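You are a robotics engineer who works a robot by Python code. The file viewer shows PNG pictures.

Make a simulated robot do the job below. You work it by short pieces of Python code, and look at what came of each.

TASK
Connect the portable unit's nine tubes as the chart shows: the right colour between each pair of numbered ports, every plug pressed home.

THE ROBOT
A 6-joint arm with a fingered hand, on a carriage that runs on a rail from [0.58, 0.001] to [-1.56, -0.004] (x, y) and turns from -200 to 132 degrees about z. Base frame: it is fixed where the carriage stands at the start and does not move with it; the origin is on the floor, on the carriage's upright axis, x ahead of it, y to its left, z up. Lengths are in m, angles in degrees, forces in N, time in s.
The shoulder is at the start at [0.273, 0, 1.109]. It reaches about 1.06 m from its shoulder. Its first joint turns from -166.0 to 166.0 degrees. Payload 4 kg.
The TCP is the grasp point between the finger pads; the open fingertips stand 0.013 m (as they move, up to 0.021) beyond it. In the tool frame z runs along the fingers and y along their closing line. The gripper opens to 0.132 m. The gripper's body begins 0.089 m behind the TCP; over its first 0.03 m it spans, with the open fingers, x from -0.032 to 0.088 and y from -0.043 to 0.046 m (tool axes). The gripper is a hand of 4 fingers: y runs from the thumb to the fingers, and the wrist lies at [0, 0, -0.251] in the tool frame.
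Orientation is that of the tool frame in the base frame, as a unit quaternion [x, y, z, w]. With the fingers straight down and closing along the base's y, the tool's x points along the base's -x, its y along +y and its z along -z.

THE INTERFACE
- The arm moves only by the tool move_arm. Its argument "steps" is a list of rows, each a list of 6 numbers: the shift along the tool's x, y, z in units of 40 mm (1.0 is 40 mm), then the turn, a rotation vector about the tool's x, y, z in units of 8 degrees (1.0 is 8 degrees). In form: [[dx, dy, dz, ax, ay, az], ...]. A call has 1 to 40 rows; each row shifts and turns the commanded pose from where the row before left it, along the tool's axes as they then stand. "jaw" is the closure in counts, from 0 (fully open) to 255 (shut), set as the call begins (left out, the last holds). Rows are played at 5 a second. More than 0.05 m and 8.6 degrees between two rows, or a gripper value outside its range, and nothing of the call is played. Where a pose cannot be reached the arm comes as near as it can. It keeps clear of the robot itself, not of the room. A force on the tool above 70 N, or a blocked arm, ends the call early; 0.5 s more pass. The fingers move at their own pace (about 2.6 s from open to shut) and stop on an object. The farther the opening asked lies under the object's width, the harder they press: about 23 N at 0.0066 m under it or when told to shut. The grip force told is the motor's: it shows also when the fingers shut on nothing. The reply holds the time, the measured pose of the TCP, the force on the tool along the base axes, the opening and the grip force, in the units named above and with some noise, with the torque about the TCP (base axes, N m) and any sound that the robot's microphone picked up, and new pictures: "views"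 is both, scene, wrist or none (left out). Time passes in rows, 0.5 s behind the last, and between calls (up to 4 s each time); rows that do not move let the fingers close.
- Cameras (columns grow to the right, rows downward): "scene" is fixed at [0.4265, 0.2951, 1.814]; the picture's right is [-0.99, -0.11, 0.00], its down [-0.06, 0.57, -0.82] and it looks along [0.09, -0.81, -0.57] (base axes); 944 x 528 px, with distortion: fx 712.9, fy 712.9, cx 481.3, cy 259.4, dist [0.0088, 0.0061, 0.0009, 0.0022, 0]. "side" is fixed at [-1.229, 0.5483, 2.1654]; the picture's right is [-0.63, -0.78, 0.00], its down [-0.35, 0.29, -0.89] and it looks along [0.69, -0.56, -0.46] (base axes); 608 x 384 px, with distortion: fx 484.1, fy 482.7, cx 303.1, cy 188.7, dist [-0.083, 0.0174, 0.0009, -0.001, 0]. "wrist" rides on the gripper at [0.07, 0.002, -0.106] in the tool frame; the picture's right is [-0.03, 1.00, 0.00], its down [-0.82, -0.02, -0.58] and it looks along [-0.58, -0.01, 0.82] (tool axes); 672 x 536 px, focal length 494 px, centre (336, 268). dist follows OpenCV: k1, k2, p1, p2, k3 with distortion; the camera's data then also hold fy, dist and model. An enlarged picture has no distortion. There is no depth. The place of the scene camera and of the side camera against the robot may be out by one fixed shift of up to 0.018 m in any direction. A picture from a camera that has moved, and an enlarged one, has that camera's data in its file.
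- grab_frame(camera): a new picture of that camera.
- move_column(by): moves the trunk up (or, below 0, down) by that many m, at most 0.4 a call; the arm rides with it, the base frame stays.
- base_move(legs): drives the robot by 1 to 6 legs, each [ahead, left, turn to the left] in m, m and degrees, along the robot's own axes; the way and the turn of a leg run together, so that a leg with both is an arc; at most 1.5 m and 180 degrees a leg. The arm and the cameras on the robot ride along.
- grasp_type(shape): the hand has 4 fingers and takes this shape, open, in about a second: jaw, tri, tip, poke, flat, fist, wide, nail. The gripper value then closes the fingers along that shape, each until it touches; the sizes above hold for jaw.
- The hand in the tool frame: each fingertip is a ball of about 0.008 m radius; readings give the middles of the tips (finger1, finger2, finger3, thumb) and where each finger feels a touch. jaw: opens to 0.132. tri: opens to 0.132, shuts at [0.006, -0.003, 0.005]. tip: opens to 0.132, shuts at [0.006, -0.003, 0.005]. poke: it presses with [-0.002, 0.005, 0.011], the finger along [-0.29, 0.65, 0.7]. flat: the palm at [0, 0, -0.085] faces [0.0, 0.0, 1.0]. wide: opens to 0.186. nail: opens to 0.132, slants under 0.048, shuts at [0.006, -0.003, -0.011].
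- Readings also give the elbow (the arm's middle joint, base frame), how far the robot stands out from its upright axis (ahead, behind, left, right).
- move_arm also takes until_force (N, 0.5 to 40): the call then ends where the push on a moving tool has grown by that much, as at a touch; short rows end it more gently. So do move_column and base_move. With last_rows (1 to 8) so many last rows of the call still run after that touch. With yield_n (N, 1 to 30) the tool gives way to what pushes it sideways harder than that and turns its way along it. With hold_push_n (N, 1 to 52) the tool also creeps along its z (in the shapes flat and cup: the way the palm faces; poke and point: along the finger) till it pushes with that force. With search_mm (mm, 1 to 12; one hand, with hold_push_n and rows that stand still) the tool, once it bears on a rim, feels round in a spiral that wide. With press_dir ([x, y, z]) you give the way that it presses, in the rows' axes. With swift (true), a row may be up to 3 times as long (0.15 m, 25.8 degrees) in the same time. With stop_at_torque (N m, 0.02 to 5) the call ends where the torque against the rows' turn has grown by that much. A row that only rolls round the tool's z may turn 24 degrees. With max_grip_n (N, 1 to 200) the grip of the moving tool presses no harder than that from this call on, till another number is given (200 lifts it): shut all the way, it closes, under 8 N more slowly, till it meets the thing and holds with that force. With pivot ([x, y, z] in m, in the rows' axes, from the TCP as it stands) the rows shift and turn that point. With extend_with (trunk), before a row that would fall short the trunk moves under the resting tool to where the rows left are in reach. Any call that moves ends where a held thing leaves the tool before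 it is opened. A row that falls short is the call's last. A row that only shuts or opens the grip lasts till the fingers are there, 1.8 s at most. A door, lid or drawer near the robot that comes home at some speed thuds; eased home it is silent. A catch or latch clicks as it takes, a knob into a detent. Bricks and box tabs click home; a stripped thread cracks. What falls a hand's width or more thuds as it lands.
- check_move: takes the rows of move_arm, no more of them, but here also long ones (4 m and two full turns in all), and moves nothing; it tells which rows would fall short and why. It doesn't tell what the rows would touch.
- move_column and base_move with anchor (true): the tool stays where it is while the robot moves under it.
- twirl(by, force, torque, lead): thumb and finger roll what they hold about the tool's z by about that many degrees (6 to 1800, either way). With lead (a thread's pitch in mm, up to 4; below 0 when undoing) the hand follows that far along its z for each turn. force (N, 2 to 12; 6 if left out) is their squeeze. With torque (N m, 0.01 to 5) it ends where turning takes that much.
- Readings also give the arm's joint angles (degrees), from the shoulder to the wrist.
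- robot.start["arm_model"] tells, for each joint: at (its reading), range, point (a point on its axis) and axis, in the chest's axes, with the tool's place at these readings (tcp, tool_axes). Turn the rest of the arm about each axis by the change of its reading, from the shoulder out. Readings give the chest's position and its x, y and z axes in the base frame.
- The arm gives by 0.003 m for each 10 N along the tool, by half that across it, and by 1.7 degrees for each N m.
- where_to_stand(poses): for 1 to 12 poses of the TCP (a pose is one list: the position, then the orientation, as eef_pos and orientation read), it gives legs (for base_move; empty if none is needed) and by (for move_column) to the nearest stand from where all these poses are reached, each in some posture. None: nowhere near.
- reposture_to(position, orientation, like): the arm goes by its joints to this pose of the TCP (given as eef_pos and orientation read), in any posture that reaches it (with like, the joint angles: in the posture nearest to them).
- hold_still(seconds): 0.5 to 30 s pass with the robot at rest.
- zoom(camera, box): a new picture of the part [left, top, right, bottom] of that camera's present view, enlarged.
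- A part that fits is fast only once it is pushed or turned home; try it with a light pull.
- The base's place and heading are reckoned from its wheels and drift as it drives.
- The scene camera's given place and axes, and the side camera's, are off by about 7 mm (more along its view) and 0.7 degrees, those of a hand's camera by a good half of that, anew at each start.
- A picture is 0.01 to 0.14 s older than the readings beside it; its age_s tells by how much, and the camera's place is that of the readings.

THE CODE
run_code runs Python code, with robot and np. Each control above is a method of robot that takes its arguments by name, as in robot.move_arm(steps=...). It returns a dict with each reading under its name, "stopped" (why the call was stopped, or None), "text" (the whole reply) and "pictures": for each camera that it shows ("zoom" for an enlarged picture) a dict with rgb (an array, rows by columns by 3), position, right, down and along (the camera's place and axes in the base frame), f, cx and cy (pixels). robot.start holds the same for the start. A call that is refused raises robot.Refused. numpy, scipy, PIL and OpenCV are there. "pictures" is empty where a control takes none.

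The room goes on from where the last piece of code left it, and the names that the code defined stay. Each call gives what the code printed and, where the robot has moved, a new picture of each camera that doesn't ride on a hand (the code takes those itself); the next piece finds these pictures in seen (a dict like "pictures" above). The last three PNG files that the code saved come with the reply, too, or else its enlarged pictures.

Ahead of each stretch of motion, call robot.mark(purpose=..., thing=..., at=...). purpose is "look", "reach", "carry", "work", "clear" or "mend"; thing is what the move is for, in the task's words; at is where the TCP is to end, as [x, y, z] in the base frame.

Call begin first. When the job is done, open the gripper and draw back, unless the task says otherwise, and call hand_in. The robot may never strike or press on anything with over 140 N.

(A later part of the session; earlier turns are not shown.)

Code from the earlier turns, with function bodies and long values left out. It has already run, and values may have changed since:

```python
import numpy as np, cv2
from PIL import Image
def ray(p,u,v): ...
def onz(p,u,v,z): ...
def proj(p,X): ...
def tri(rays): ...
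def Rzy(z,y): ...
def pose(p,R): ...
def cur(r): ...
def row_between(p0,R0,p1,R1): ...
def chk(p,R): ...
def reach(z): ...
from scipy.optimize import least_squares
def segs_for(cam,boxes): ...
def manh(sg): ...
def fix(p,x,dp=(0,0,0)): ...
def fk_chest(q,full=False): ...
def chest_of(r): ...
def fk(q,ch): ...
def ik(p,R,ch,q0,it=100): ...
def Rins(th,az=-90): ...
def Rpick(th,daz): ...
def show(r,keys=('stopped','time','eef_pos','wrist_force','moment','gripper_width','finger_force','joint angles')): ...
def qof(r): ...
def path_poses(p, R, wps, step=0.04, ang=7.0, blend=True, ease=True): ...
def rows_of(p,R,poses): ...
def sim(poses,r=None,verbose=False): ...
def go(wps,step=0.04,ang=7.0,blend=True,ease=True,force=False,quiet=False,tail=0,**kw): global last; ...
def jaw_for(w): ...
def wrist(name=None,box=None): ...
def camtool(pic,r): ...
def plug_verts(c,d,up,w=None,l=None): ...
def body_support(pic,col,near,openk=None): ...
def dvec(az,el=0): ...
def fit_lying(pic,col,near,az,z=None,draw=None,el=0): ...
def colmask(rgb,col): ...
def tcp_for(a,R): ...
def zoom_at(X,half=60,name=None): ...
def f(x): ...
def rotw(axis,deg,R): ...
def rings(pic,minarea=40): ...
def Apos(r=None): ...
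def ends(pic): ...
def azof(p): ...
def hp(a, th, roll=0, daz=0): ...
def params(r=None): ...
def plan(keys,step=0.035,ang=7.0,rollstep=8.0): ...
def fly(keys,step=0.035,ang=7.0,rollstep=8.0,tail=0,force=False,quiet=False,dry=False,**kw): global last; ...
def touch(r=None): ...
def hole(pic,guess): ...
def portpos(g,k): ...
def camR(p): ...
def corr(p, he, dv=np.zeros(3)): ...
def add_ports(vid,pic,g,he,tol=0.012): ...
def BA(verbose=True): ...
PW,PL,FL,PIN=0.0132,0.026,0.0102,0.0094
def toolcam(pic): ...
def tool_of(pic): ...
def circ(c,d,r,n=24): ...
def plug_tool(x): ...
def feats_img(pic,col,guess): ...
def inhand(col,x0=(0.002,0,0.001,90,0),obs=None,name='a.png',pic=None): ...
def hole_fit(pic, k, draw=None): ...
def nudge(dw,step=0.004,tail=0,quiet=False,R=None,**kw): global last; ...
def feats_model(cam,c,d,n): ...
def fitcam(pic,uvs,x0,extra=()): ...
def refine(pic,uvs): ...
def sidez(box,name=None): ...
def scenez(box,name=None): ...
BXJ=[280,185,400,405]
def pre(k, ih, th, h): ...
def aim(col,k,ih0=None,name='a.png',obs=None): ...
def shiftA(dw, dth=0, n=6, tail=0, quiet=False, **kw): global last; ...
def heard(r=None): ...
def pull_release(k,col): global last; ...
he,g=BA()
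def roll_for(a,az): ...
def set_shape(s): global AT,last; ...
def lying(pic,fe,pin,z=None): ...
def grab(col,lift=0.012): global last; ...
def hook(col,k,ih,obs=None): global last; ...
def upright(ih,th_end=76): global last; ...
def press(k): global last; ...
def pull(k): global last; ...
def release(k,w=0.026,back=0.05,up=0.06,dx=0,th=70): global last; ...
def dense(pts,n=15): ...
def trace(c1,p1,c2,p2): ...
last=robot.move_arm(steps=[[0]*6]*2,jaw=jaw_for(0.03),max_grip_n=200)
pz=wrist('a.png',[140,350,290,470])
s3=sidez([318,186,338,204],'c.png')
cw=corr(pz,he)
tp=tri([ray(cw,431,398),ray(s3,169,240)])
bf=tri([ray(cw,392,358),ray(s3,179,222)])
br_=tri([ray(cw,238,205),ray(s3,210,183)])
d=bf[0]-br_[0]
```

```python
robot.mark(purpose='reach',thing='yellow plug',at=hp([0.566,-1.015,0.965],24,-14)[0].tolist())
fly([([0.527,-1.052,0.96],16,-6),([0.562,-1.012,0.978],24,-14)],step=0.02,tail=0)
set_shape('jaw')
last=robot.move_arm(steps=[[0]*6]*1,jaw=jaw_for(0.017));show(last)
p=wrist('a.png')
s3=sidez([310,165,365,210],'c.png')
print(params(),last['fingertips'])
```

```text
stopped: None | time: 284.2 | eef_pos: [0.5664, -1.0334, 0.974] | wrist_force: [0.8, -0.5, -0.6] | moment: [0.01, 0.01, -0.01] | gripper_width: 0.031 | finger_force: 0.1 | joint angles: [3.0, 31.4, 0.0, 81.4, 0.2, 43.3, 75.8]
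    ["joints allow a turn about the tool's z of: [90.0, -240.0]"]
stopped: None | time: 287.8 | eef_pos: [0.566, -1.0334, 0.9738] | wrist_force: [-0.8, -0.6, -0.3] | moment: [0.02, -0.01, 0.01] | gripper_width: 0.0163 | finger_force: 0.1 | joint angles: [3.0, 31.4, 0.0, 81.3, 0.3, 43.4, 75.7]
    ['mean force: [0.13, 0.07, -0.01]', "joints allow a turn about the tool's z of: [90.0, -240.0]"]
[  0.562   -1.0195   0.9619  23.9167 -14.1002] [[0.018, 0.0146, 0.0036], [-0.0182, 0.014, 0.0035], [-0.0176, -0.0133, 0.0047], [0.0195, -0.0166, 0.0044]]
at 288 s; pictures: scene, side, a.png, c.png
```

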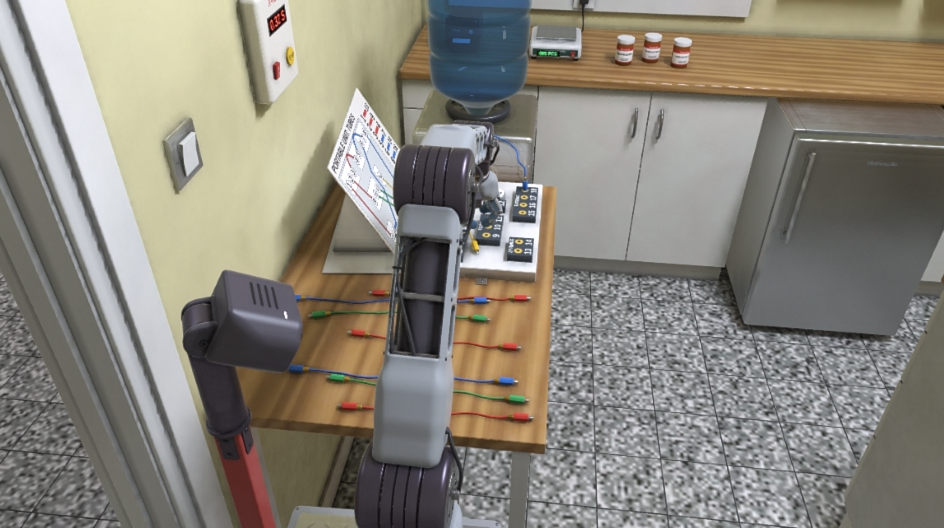

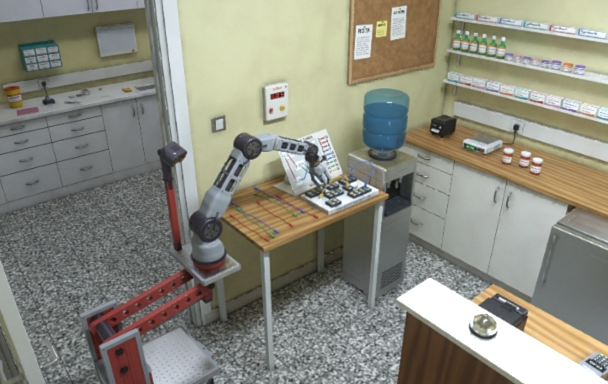

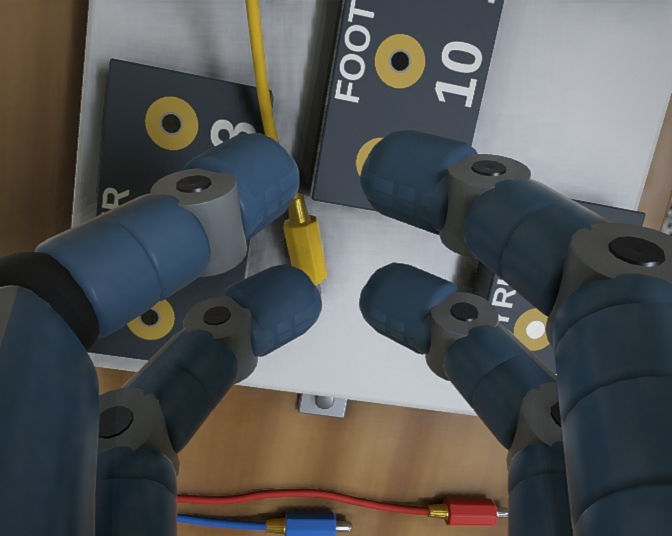

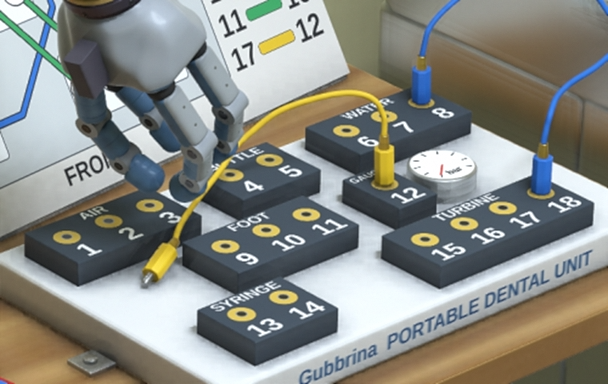

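```python
pz=wrist('a.png',[240,180,380,300]);s4=sidez([318,180,344,204],'c.png')
```

```text
at 288 s; pictures: a.png, c.png
```

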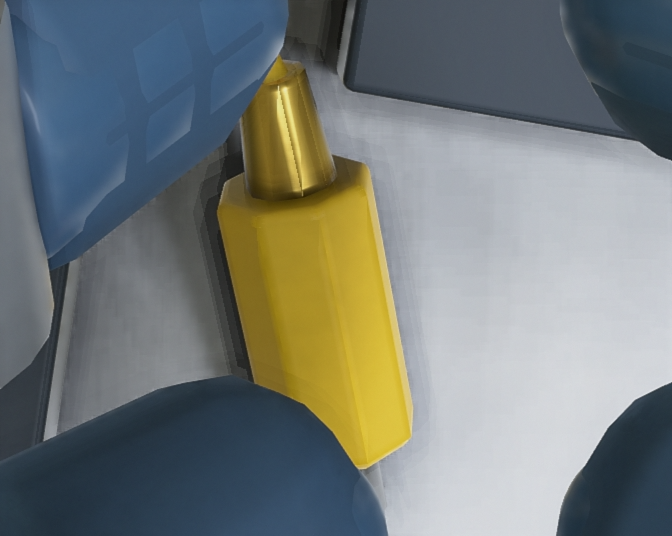

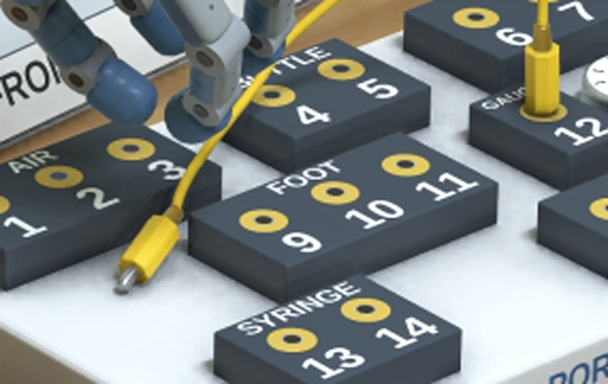

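```python
cw=corr(pz,he)
fe=tri([ray(cw,277,70),ray(s4,177,208)]);br_=tri([ray(cw,294,186),ray(s4,165,227)]);bf=tri([ray(cw,340,440),ray(s4,133,270)])
print(fe,br_,bf)
d=bf[0]-fe[0];print(np.linalg.norm(d),d/np.linalg.norm(d),np.degrees(np.arctan2(d[1],d[0])),np.degrees(np.arcsin(-d[2]/np.linalg.norm(d))))
cp=corr(p,he)
tube_side=np.array([(177,208),(184,187),(195,168),(208,148),(228,122),(255,88),(300,35)],float)
ts=np.concatenate([np.linspace(tube_side[i],tube_side[i+1],10) for i in range(6)])
for w in [(270,130),(263,95),(257,50),(252,0)]:
    best=min((tri([ray(cp,*w),ray(s4,*q)]) for q in ts),key=lambda t:t[1][0]);print(w,best)
```

```text
(array([ 0.5782, -1.0395,  0.9062]), [0.0003, 0.0003]) (array([ 0.5749, -1.0301,  0.9027]), [0.0007, 0.0007]) (array([ 0.5666, -1.0072,  0.8955]), [0.0008, 0.0008])
0.03592619977133117 [-0.3233  0.8985 -0.2969] 109.79048806987662 17.27257498156118
(270, 130) (array([ 0.5915, -1.0604,  0.911 ]), [0.0, 0.0])
(263, 95) (array([ 0.5952, -1.071 ,  0.9159]), [0.0001, 0.0001])
(257, 50) (array([ 0.599 , -1.0836,  0.9202]), [0.0002, 0.0002])
(252, 0) (array([ 0.6018, -1.0964,  0.9263]), [0.0, 0.0])
at 288 s; pictures: none, as the robot has not moved
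```

```python
cam=toolcam(p)
def onx(cam,u,v,x):
    o,d=ray(cam,u,v);t=(x-o[0])/d[0];return o+t*d
for (u,v,x) in [(215,316,-0.0095),(464,312,-0.0095),(114,422,-0.0085),(193,184,0.027),(488,168,0.027)]:
    print(onx(cam,u,v,x))
# outline of the front left finger in its own mid plane
for (u,v) in [(321,303),(312,275),(290,265),(262,270),(232,287),(310,325),(285,342),(258,356)]:
    print((u,v),onx(cam,u,v,-0.018))
print(last['fingertips'])
im=Image.fromarray(p['rgb']).crop((90,230,400,480)).resize((930,750));im.save('a.png')
```

```text
[-0.0095 -0.0304 -0.0111]
[-0.0095  0.0285 -0.0112]
[-0.0085 -0.0427 -0.0419]
[ 0.027  -0.0274 -0.0158]
[ 0.027   0.0285 -0.0117]
(321, 303) [-0.018  -0.0059  0.0035]
(312, 275) [-0.018  -0.0089  0.0165]
(290, 265) [-0.018  -0.0158  0.0219]
(262, 270) [-0.018  -0.024   0.0196]
(232, 287) [-0.018  -0.0315  0.0115]
(310, 325) [-0.018  -0.0085 -0.0053]
(285, 342) [-0.018  -0.0144 -0.0114]
(258, 356) [-0.018  -0.0204 -0.016 ]
[[0.018, 0.0146, 0.0036], [-0.0182, 0.014, 0.0035], [-0.0176, -0.0133, 0.0047], [0.0195, -0.0166, 0.0044]]
at 288 s; pictures: a.png
```

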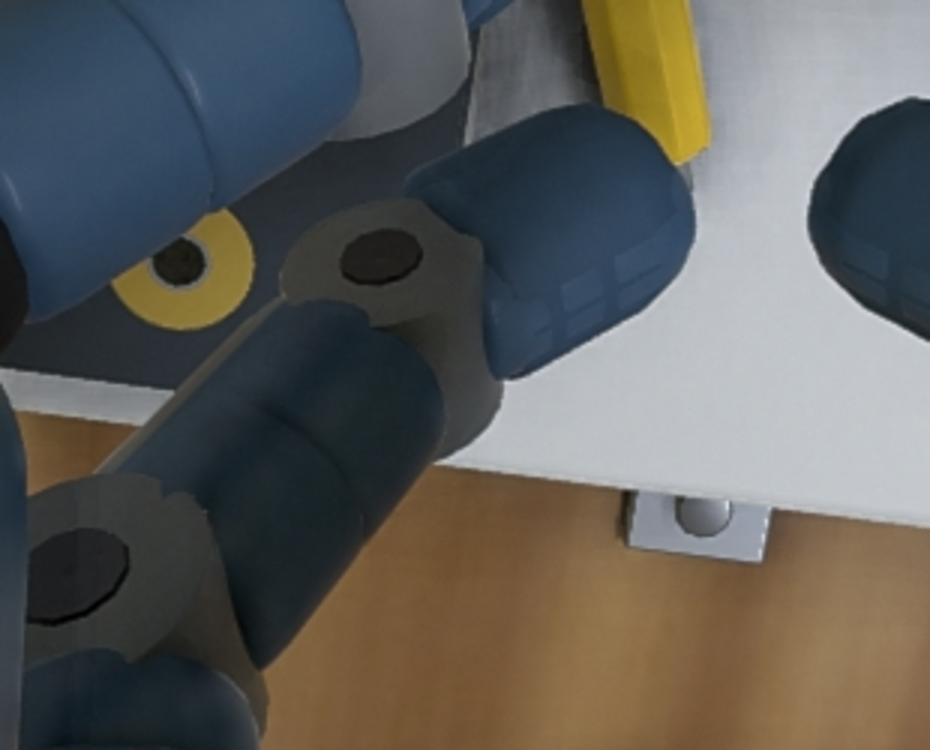

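```python
A=np.array([0.6003,-1.089,0.9195]);R=Rpick(114,102)
robot.mark(purpose='mend',thing='yellow tube',at=tcp_for(A,R).tolist())
go([(tcp_for(A+[-0.003,0.014,0.04],R),R),(tcp_for(A,R),R)],step=0.018,tail=2,jaw=jaw_for(0.032))
p=wrist('a.png')
s3=sidez([310,165,365,210],'c.png')
print(params(),last['fingertips'])
```

```text
stopped: None | time: 289.8 | eef_pos: [0.6031, -1.1023, 0.9319] | wrist_force: [0.5, 0.0, 0.5] | moment: [0.02, -0.03, -0.01] | gripper_width: 0.0309 | finger_force: 0.0 | joint angles: [1.6, 43.5, 0.0, 66.4, 6.2, 46.7, 74.8]
    ['mean force: [-0.17, 0.0, -0.39]', "joints allow a turn about the tool's z of: [90.0, -240.0]"]
[ 0.6001 -1.0883  0.9198 23.6311 -9.622 ] [[0.0178, 0.0239, 0.0053], [-0.0177, 0.0237, 0.0052], [-0.0183, -0.0246, 0.0049], [0.0185, -0.0238, 0.0058]]
at 290 s; pictures: scene, side, a.png, c.png
```

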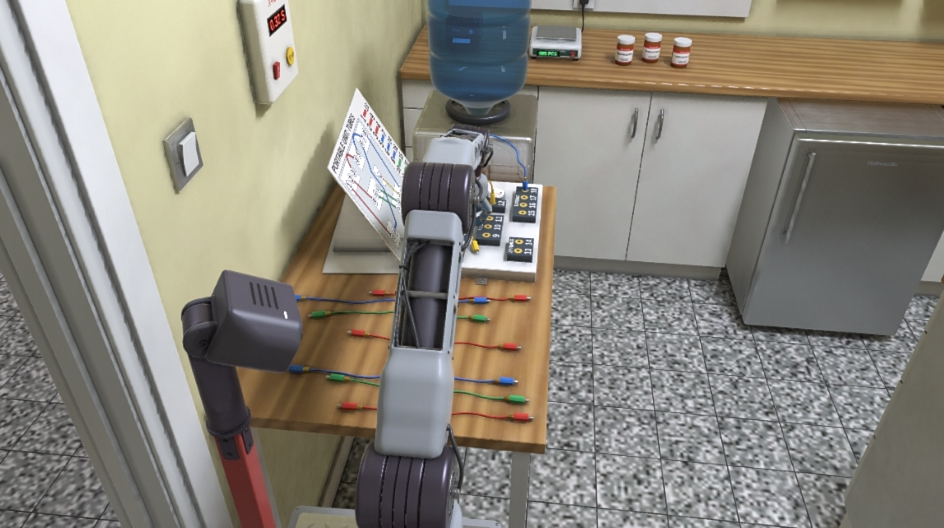

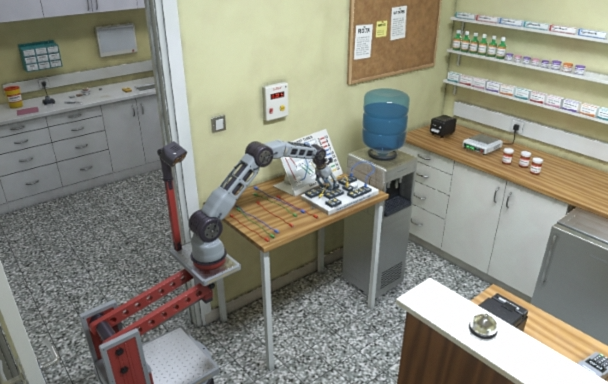

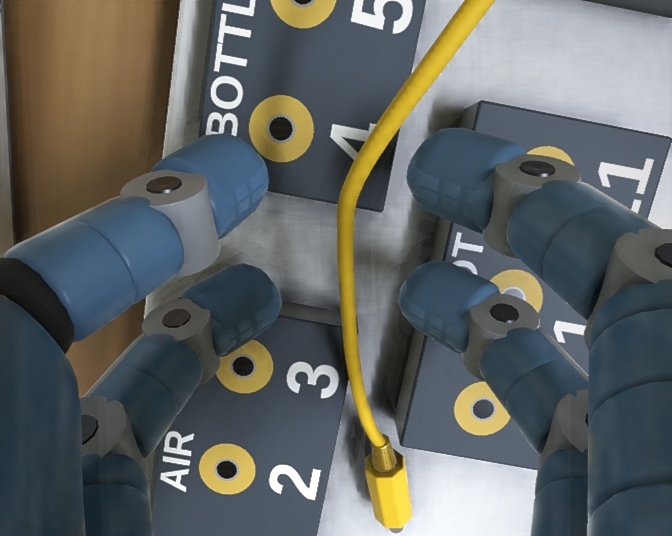

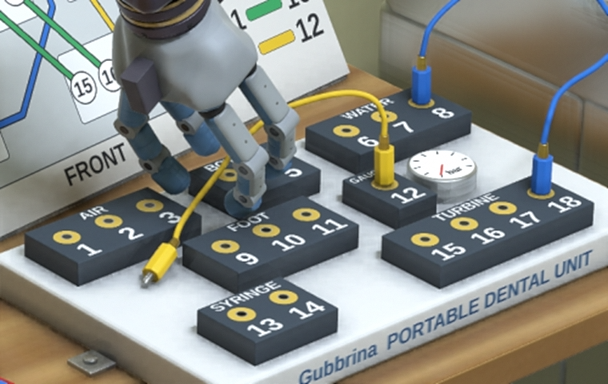

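```python
robot.mark(purpose='mend',thing='yellow tube',at=hp([0.539,-1.088,0.924],14,-3)[0].tolist())
last=robot.move_arm(steps=[[0]*6]*2,jaw=255,max_grip_n=8);show(last)
fly([([0.595,-1.078,0.955],16,-8),([0.565,-1.068,0.962],12,-5),([0.538,-1.066,0.958],12,-3)],step=0.012,tail=2)
p=wrist('a.png')
s3=sidez([310,165,365,210],'c.png')
print(params(),last['fingertips'])
```

```text
stopped: None | time: 291.7 | eef_pos: [0.6029, -1.1021, 0.932] | wrist_force: [0.4, -0.2, -0.3] | moment: [0.02, 0.02, 0.0] | gripper_width: 0.0 | finger_force: 7.7 | joint angles: [1.6, 43.5, 0.0, 66.4, 6.2, 46.7, 74.8]
    ['mean force: [-0.16, 0.04, -0.15]', "joints allow a turn about the tool's z of: [90.0, -240.0]"]
stopped: None | time: 294.4 | eef_pos: [0.5377, -1.0836, 0.9664] | wrist_force: [-0.5, 0.0, -0.5] | moment: [0.02, 0.0, 0.02] | gripper_width: 0.0 | finger_force: 7.7 | joint angles: [5.0, 47.7, 0.0, 50.5, 0.0, 69.8, 86.7]
    ['mean force: [0.15, -0.4, 0.18]', "joints allow a turn about the tool's z of: [80.0, -260.0]"]
[ 0.5376 -1.0671  0.9576 11.9511 -3.4146] [[0.018, 0.0083, 0.0071], [-0.0176, 0.0049, 0.0057], [-0.0182, -0.0053, 0.0067], [0.0186, -0.0029, 0.0063]]
at 294 s; pictures: scene, side, a.png, c.png
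```

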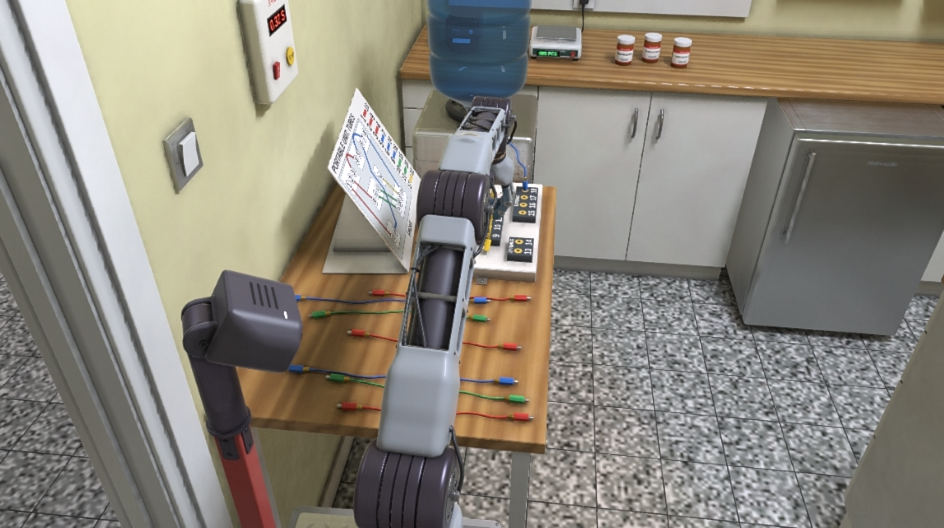

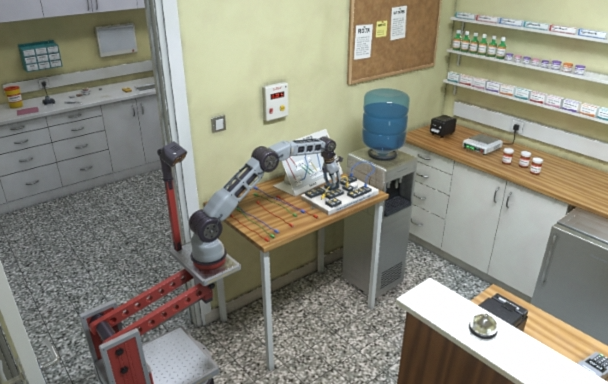

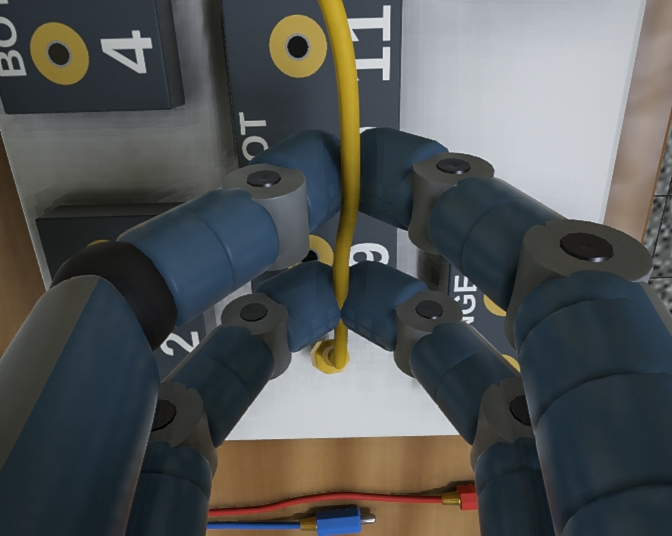

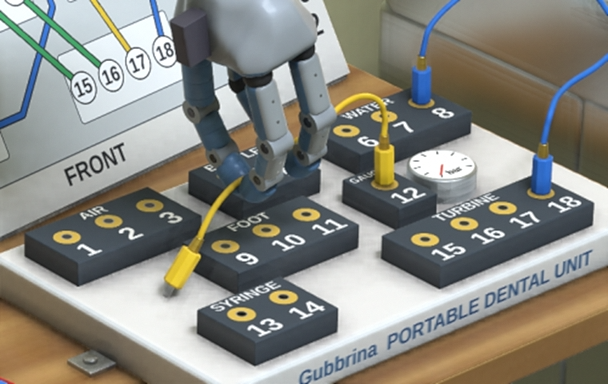

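```python
cw=corr(p,he)
print(tri([ray(cw,338,357),ray(s3,198,238)]),tri([ray(cw,324,352),ray(s3,166,296)]))
fly([([0.535,-1.076,0.936],14,-3),([0.533,-1.088,0.922],16,-3)],step=0.012,tail=1)
p=wrist('a.png')
s3=sidez([310,165,365,210],'c.png')
print(params(),last['fingertips'])
```

```text
(array([ 0.5404, -1.0261,  0.9266]), [0.0007, 0.0007]) (array([ 0.5466, -1.0043,  0.8888]), [0.0002, 0.0002])
stopped: None | time: 295.8 | eef_pos: [0.5319, -1.1032, 0.9328] | wrist_force: [-0.5, 0.1, -0.3] | moment: [0.01, -0.03, 0.0] | gripper_width: 0.0 | finger_force: 7.7 | joint angles: [5.4, 49.0, 0.0, 54.1, 0.5, 60.9, 86.9]
    ["joints allow a turn about the tool's z of: [80.0, -260.0]"]
[ 0.5321 -1.0873  0.9228 16.0897 -2.8697] [[0.018, 0.0083, 0.0071], [-0.0176, 0.0049, 0.0057], [-0.0182, -0.0053, 0.0067], [0.0186, -0.0029, 0.0063]]
at 296 s; pictures: scene, side, a.png, c.png
```

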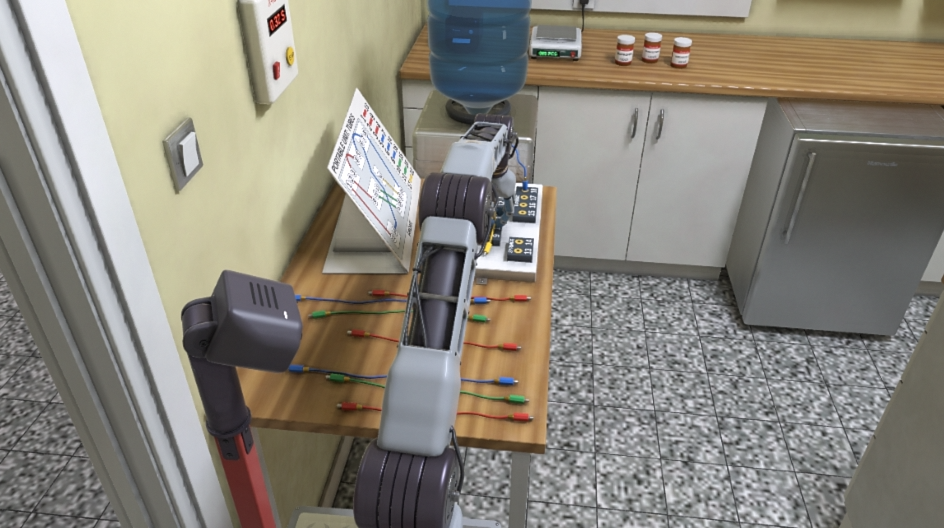

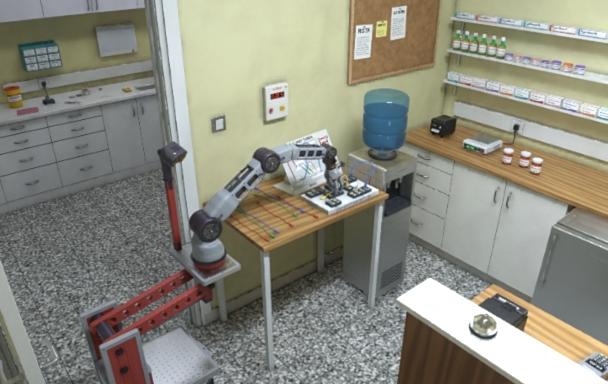

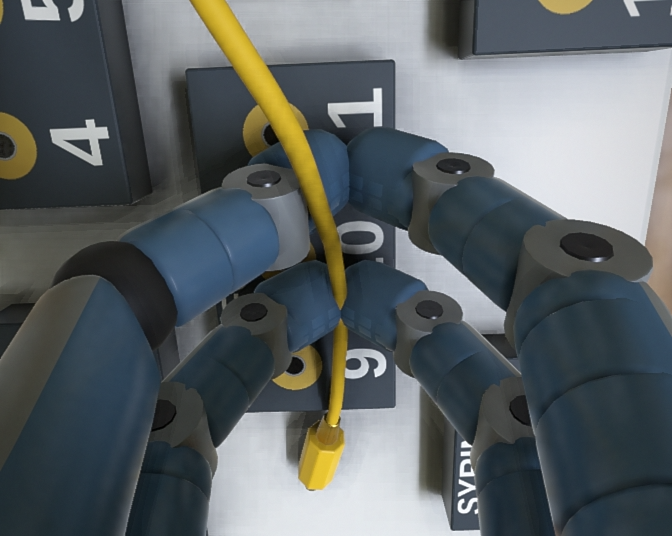

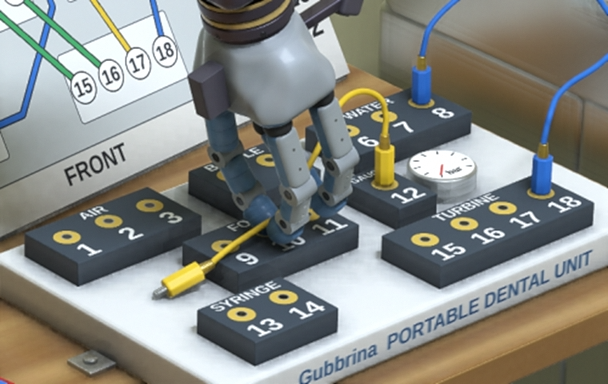

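```python
cw=corr(p,he)
fe=tri([ray(cw,333,414),ray(s3,213,264)]);bf=tri([ray(cw,315,470),ray(s3,169,287)]);print(fe,bf)
d=bf[0]-fe[0];print(np.linalg.norm(d),d/np.linalg.norm(d),np.degrees(np.arctan2(d[1],d[0])),np.degrees(np.arcsin(-d[2]/np.linalg.norm(d))))
robot.mark(purpose='reach',thing='yellow plug',at=hp([0.537,-1.035,0.922],22,0)[0].tolist())
last=robot.move_arm(steps=[[0]*6]*1,jaw=jaw_for(0.024),max_grip_n=200)
fly([([0.537,-1.04,0.924],22,0)],step=0.012,tail=2)
p=wrist('a.png')
s3=sidez([310,165,365,210],'c.png')
print(params(),last['fingertips'])
```

```text
(array([ 0.5382, -1.0373,  0.9048]), [0.0003, 0.0003]) (array([ 0.5461, -1.006 ,  0.8953]), [0.0, 0.0])
0.033698320887062226 [ 0.2361  0.9297 -0.2828] 75.75080514279672 16.427567719051638
stopped: None | time: 298.4 | eef_pos: [0.5376, -1.054, 0.9346] | wrist_force: [0.7, -0.5, 0.6] | moment: [0.03, 0.02, 0.0] | gripper_width: 0.024 | finger_force: 0.0 | joint angles: [5.1, 37.3, 0.0, 76.6, -0.2, 44.4, 90.4]
    ['mean force: [-0.1, 0.12, 0.52]', "joints allow a turn about the tool's z of: [80.0, -260.0]"]
[ 0.5385 -1.0392  0.9231 21.6192  0.1402] [[0.0179, 0.02, 0.0046], [-0.0186, 0.0198, 0.0046], [-0.0179, -0.0198, 0.0049], [0.0191, -0.0201, 0.0051]]
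at 298 s; pictures: scene, side, a.png, c.png
```

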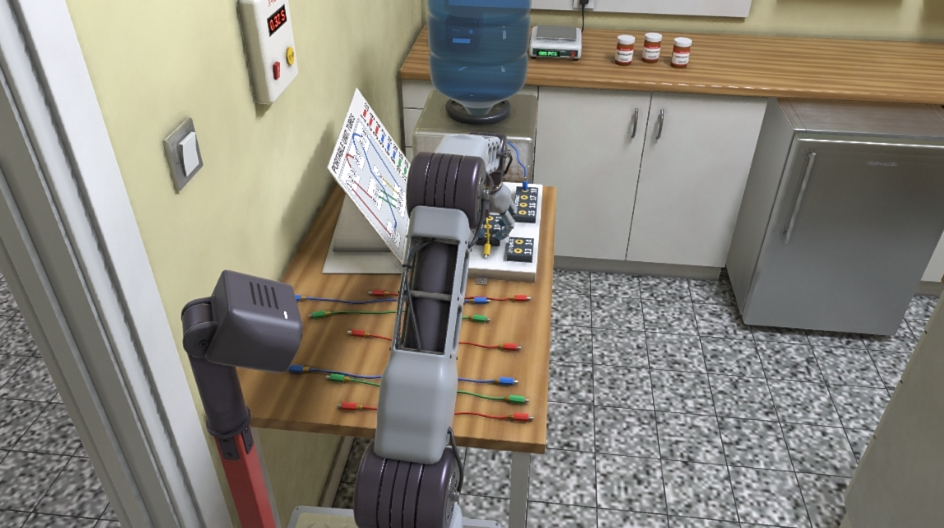

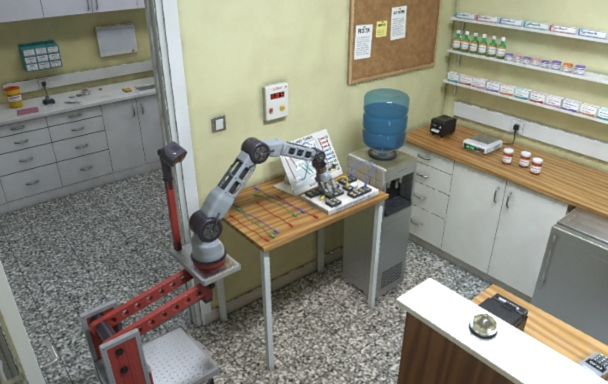

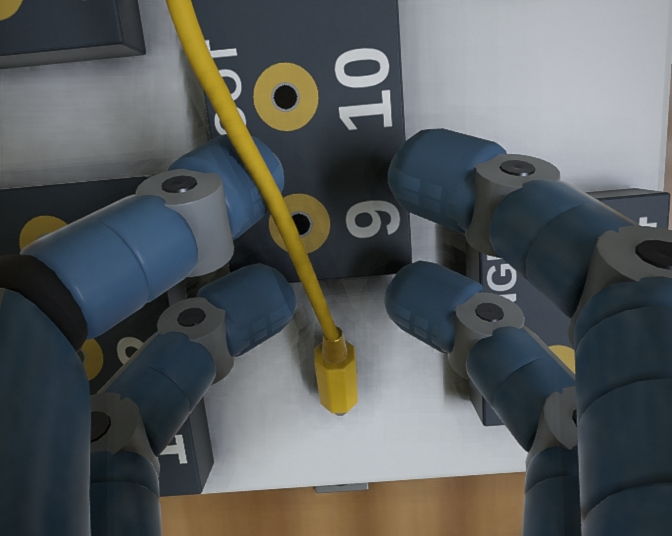

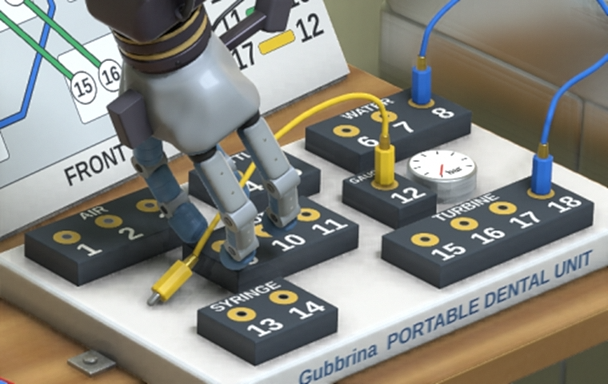

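```python
pz=wrist('a.png',[275,315,400,425]);s4=sidez([318,186,338,204],'c.png')
```

```text
at 298 s; pictures: a.png, c.png
```

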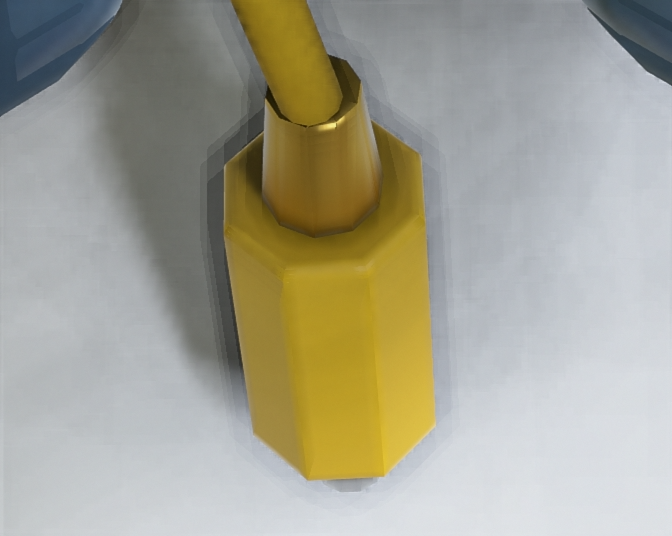

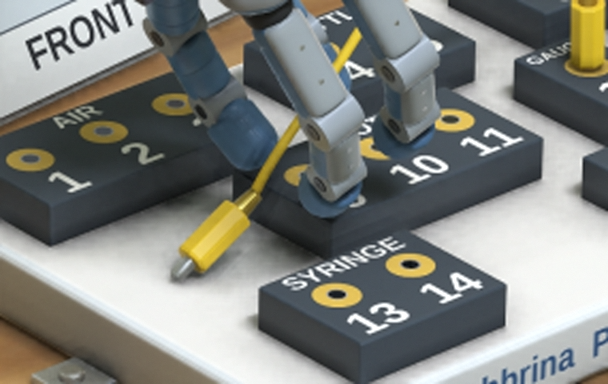

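```python
cw=corr(pz,he)
fe=tri([ray(cw,314,92),ray(s4,255,194)]);br_=tri([ray(cw,323,192),ray(s4,234,216)]);bf=tri([ray(cw,343,412),ray(s4,192,258)])
print(fe,br_,bf)
d=bf[0]-fe[0];print(np.linalg.norm(d),d/np.linalg.norm(d),np.degrees(np.arctan2(d[1],d[0])),np.degrees(np.arcsin(-d[2]/np.linalg.norm(d))))
```

```text
(array([ 0.5421, -1.024 ,  0.9132]), [0.0005, 0.0005]) (array([ 0.5426, -1.0144,  0.9069]), [0.0003, 0.0003]) (array([ 0.5428, -0.9935,  0.8965]), [0.0009, 0.0009])
0.03471241146204655 [ 0.0196  0.8768 -0.4805] 88.72054300711399 28.71790506470371
at 298 s; pictures: none, as the robot has not moved
```

```python
A=np.array([0.5426,-1.0075,0.9035]);R=Rpick(115,89)
robot.mark(purpose='reach',thing='yellow plug',at=tcp_for(A,R).tolist())
go([(tcp_for([0.5415,-1.02,0.916],R),R),(tcp_for(A,R),R)],step=0.008,tail=2)
p=wrist('a.png')
s4=sidez([318,186,338,204],'c.png')
print(params(),last['fingertips'])
```

```text
stopped: None | time: 300.3 | eef_pos: [0.5421, -1.0224, 0.9163] | wrist_force: [-1.2, 0.1, 1.0] | moment: [-0.02, 0.01, 0.0] | gripper_width: 0.024 | finger_force: 0.0 | joint angles: [5.3, 32.5, 0.0, 89.2, 2.0, 33.0, 85.9]
    ['mean force: [0.32, -0.15, -0.14]', "joints allow a turn about the tool's z of: [80.0, -260.0]"]
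[ 0.5424 -1.0083  0.9039 25.1435 -2.0387] [[0.0179, 0.02, 0.0046], [-0.0186, 0.0198, 0.0046], [-0.0179, -0.0198, 0.0049], [0.0191, -0.0201, 0.0051]]
at 300 s; pictures: scene, side, a.png, c.png
```

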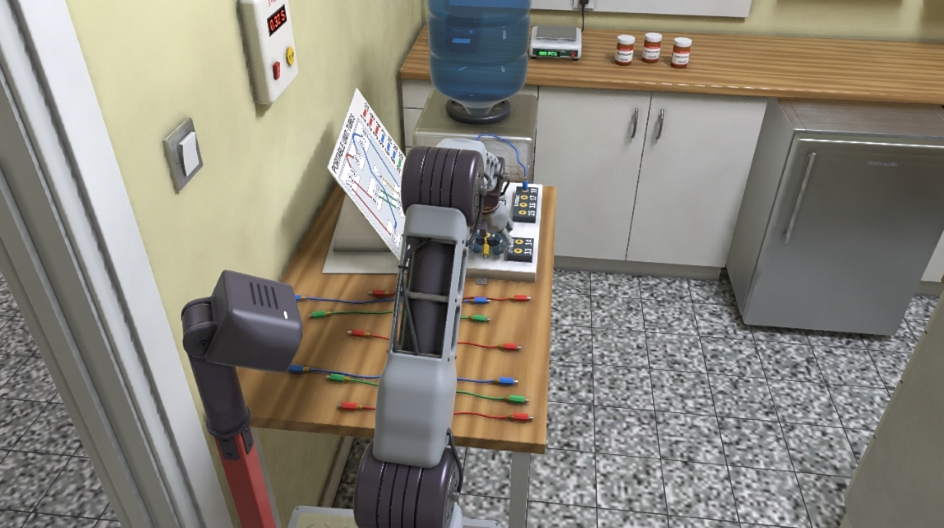

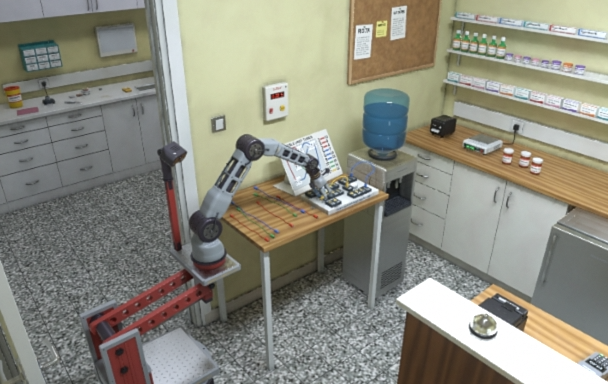

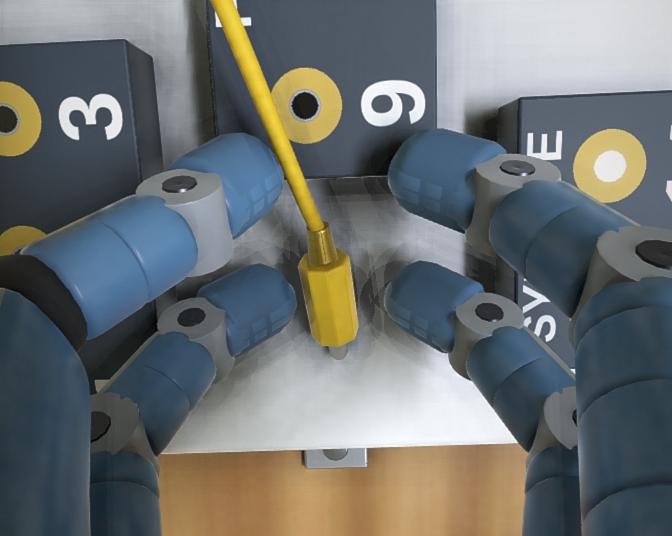

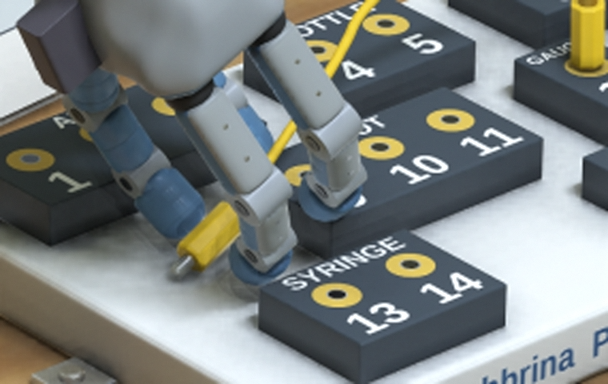

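```python
pz=wrist('a.png',BXJ)
```

```text
at 300 s; pictures: a.png
```

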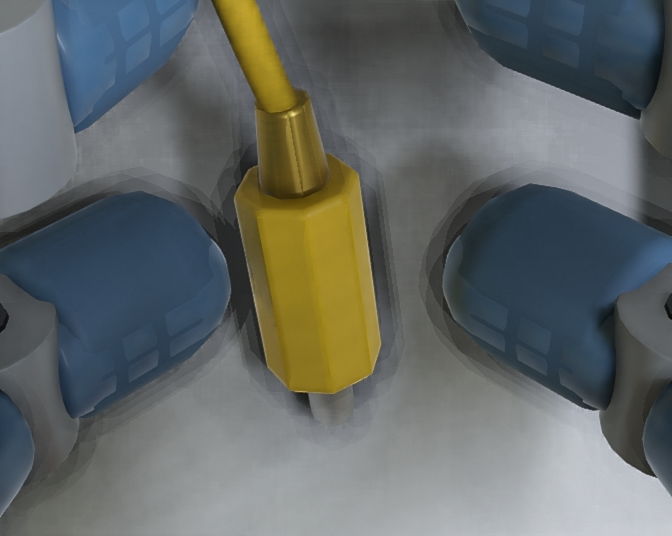

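```python
def fit_plug(views,x0):
    # views: list of (cam, {s:(u,v)}) with s the distance along the axis from the body's centre toward the pin
    def axis(x):
        az,pt=np.radians(x[3:5]);return np.array([np.cos(az)*np.cos(pt),np.sin(az)*np.cos(pt),-np.sin(pt)])
    def f(x):
        r=[]
        for cam,obs,w in views:
            for s,uv in obs.items(): r+=list((proj(cam,x[:3]+axis(x)*s)[0]-uv)/w)
        return np.array(r)
    s=least_squares(f,np.array(x0,float),x_scale=[1e-3]*3+[1,1]);print('centre',s.x[:3],'az,pitch',s.x[3:].round(1),'res',s.fun.round(1));return s.x[:3],axis(s.x)
SF,SR,SB,SP=-(PL/2+FL),-PL/2,PL/2,PL/2+PIN-0.002
c,d=fit_plug([(corr(pz,he),{SF:(284,101),SR:(297,183),SB:(325,362),SP:(332,408)},3),(s4,{SB:(192,258),SP:(180,271)},4)],[0.543,-1.004,0.9,95,25])
pp,R=cur(last);print('in tool from A',R.T@(c-Apos()),R.T@d)
```

```text
centre [ 0.5466 -1.0062  0.9007] az,pitch [94.9 24.2] res [-0.   0.   0.  -0.1  0.2  0.   0.3 -0.4 -1.3 -0.4 -1.5 -0.4]
in tool from A [-0.0034 -0.0043  0.002 ] [-0.9955  0.0938 -0.0156]
at 300 s; pictures: none, as the robot has not moved
```

```python
robot.mark(purpose='reach',thing='yellow plug',at=(pp+R@[0,-0.0025,0.0018]).tolist())
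nudge(R@np.array([0,-0.0025,0.0018]),tail=0,quiet=True)
last=robot.move_arm(steps=[[0]*6]*4,jaw=255,max_grip_n=200);show(last);print(touch() if callable(touch) else '')
robot.mark(purpose='carry',thing='yellow plug',at=(np.array(last['eef_pos'])+[0,0,0.02]).tolist())
nudge([0,-0.004,0.02],step=0.007,tail=1)
print(last['fingertips'])
pz=wrist('a.png',BXJ);p=wrist('b.png')
```

```text
stopped: None | time: 302.4 | eef_pos: [0.5446, -1.0219, 0.9156] | wrist_force: [0.2, -0.6, 1.3] | moment: [-0.06, 0.01, -0.03] | gripper_width: 0.001 | finger_force: 23.2 | joint angles: [5.1, 32.6, 0.0, 89.2, 1.9, 32.9, 86.3]
    ['mean force: [0.24, 0.1, 1.16]', 'touch: [-, [-0.0179, 0.0069, 0.0056], [-0.019, -0.0063, 0.0047], [0.0144, -0.0091, 0.0148]]', "joints allow a turn about the tool's z of: [80.0, -260.0]"]
['touch: [-, [-0.0179, 0.0069, 0.0056], [-0.019, -0.0063, 0.0047], [0.0144, -0.0091, 0.0148]]']
stopped: None | time: 303.8 | eef_pos: [0.5446, -1.0267, 0.9354] | wrist_force: [-0.2, 0.6, 0.0] | moment: [-0.02, -0.03, 0.03] | gripper_width: 0.0 | finger_force: 10.5 | joint angles: [5.0, 32.1, 0.0, 87.0, 1.7, 35.7, 86.6]
    ['touch: [-, [-0.0182, 0.0075, 0.0048], [-0.0185, -0.0053, 0.0048], -]', "joints allow a turn about the tool's z of: [80.0, -260.0]"]
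[[0.0183, 0.0093, 0.006], [-0.0173, 0.0134, 0.0043], [-0.0181, -0.0113, 0.0051], [0.0184, -0.0078, 0.0063]]
at 304 s; pictures: scene, side, a.png, b.png
```

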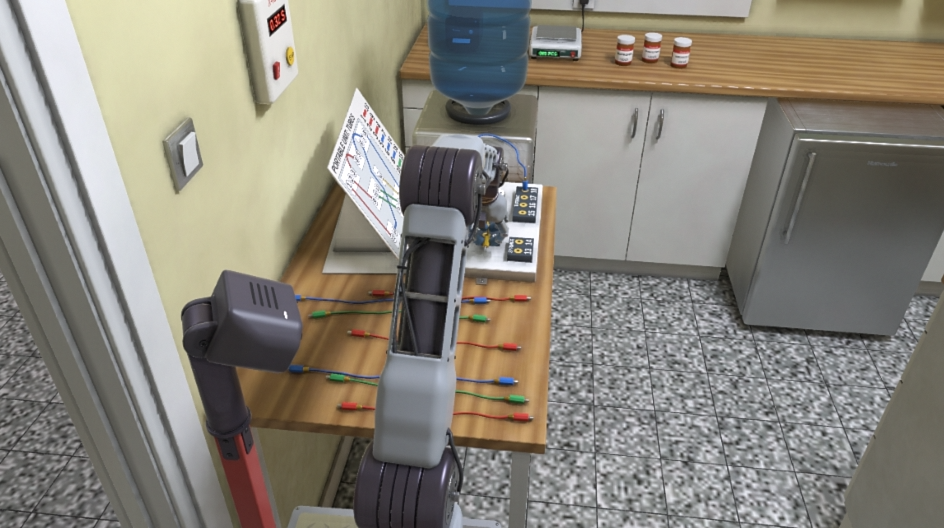

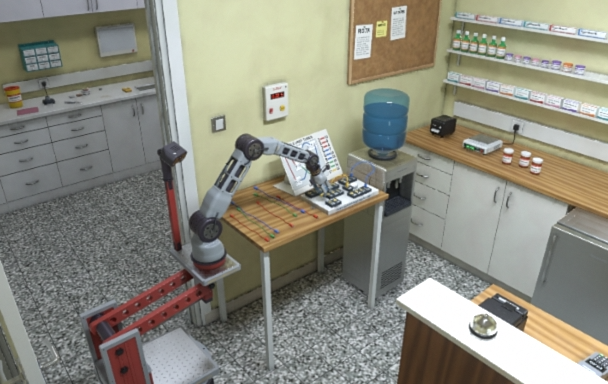

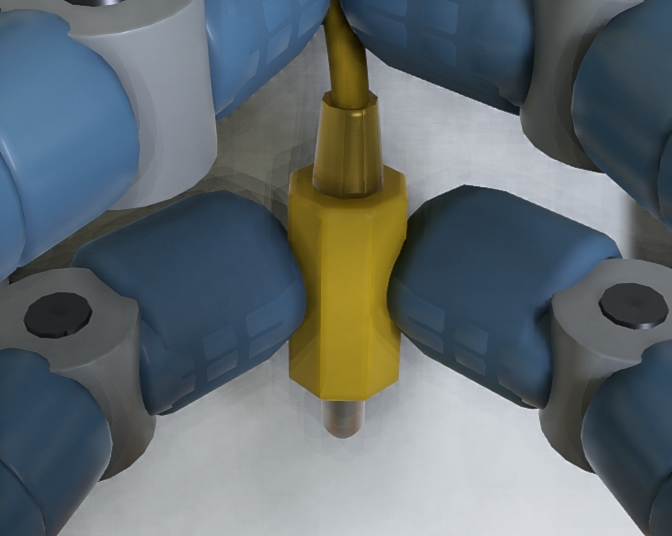

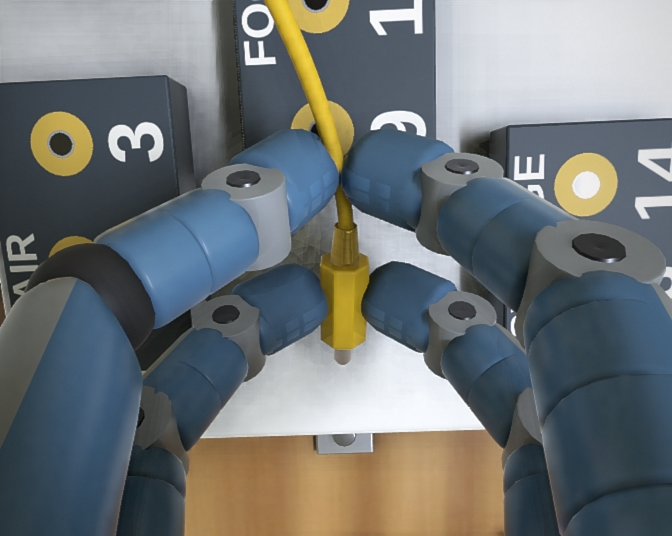

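```python
ih=inhand('y',x0=(0.003,0,0,90,0),obs=[94,198,400,349,344],pic=pz,name='b.png')
k=17;apre=pre(k,ih,78,0.016);print(apre)
robot.mark(purpose='carry',thing='yellow plug to port 17',at=hp(apre,78)[0].tolist())
fly([([0.525,-1.05,0.975],40,0),([0.488,-1.14,1.0],65,0),(apre+[0,0.004,0.025],78,0),(apre,78,0)],step=0.025,tail=2,jaw=255)
pz=wrist('a.png',BXJ);p=wrist('b.png');s3=sidez([320,160,385,215],'c.png')
```

```text
in hand [ 0.0008  0.0003  0.0012 92.0344 -2.0629] obs [ 94. 198. 400. 349. 344.] res [-2.8  1.   0.1 -0.   0.   0.4 -0.4]
[ 0.4731 -1.2425  0.9456]
stopped: None | time: 307.0 | eef_pos: [0.4739, -1.2424, 0.9626] | wrist_force: [0.3, 0.1, -0.4] | moment: [-0.04, 0.02, 0.0] | gripper_width: 0.0 | finger_force: 10.0 | joint angles: [8.3, 52.1, 0.0, 73.2, 1.0, -23.1, 88.8]
    ['mean force: [-0.17, 0.53, 0.07]', 'touch: [-, [-0.0181, 0.0079, 0.0049], [-0.0189, -0.0054, 0.0051], -]', "joints allow a turn about the tool's z of: [80.0, -260.0]"]
at 308 s; pictures: scene, side, a.png, b.png, c.png
```

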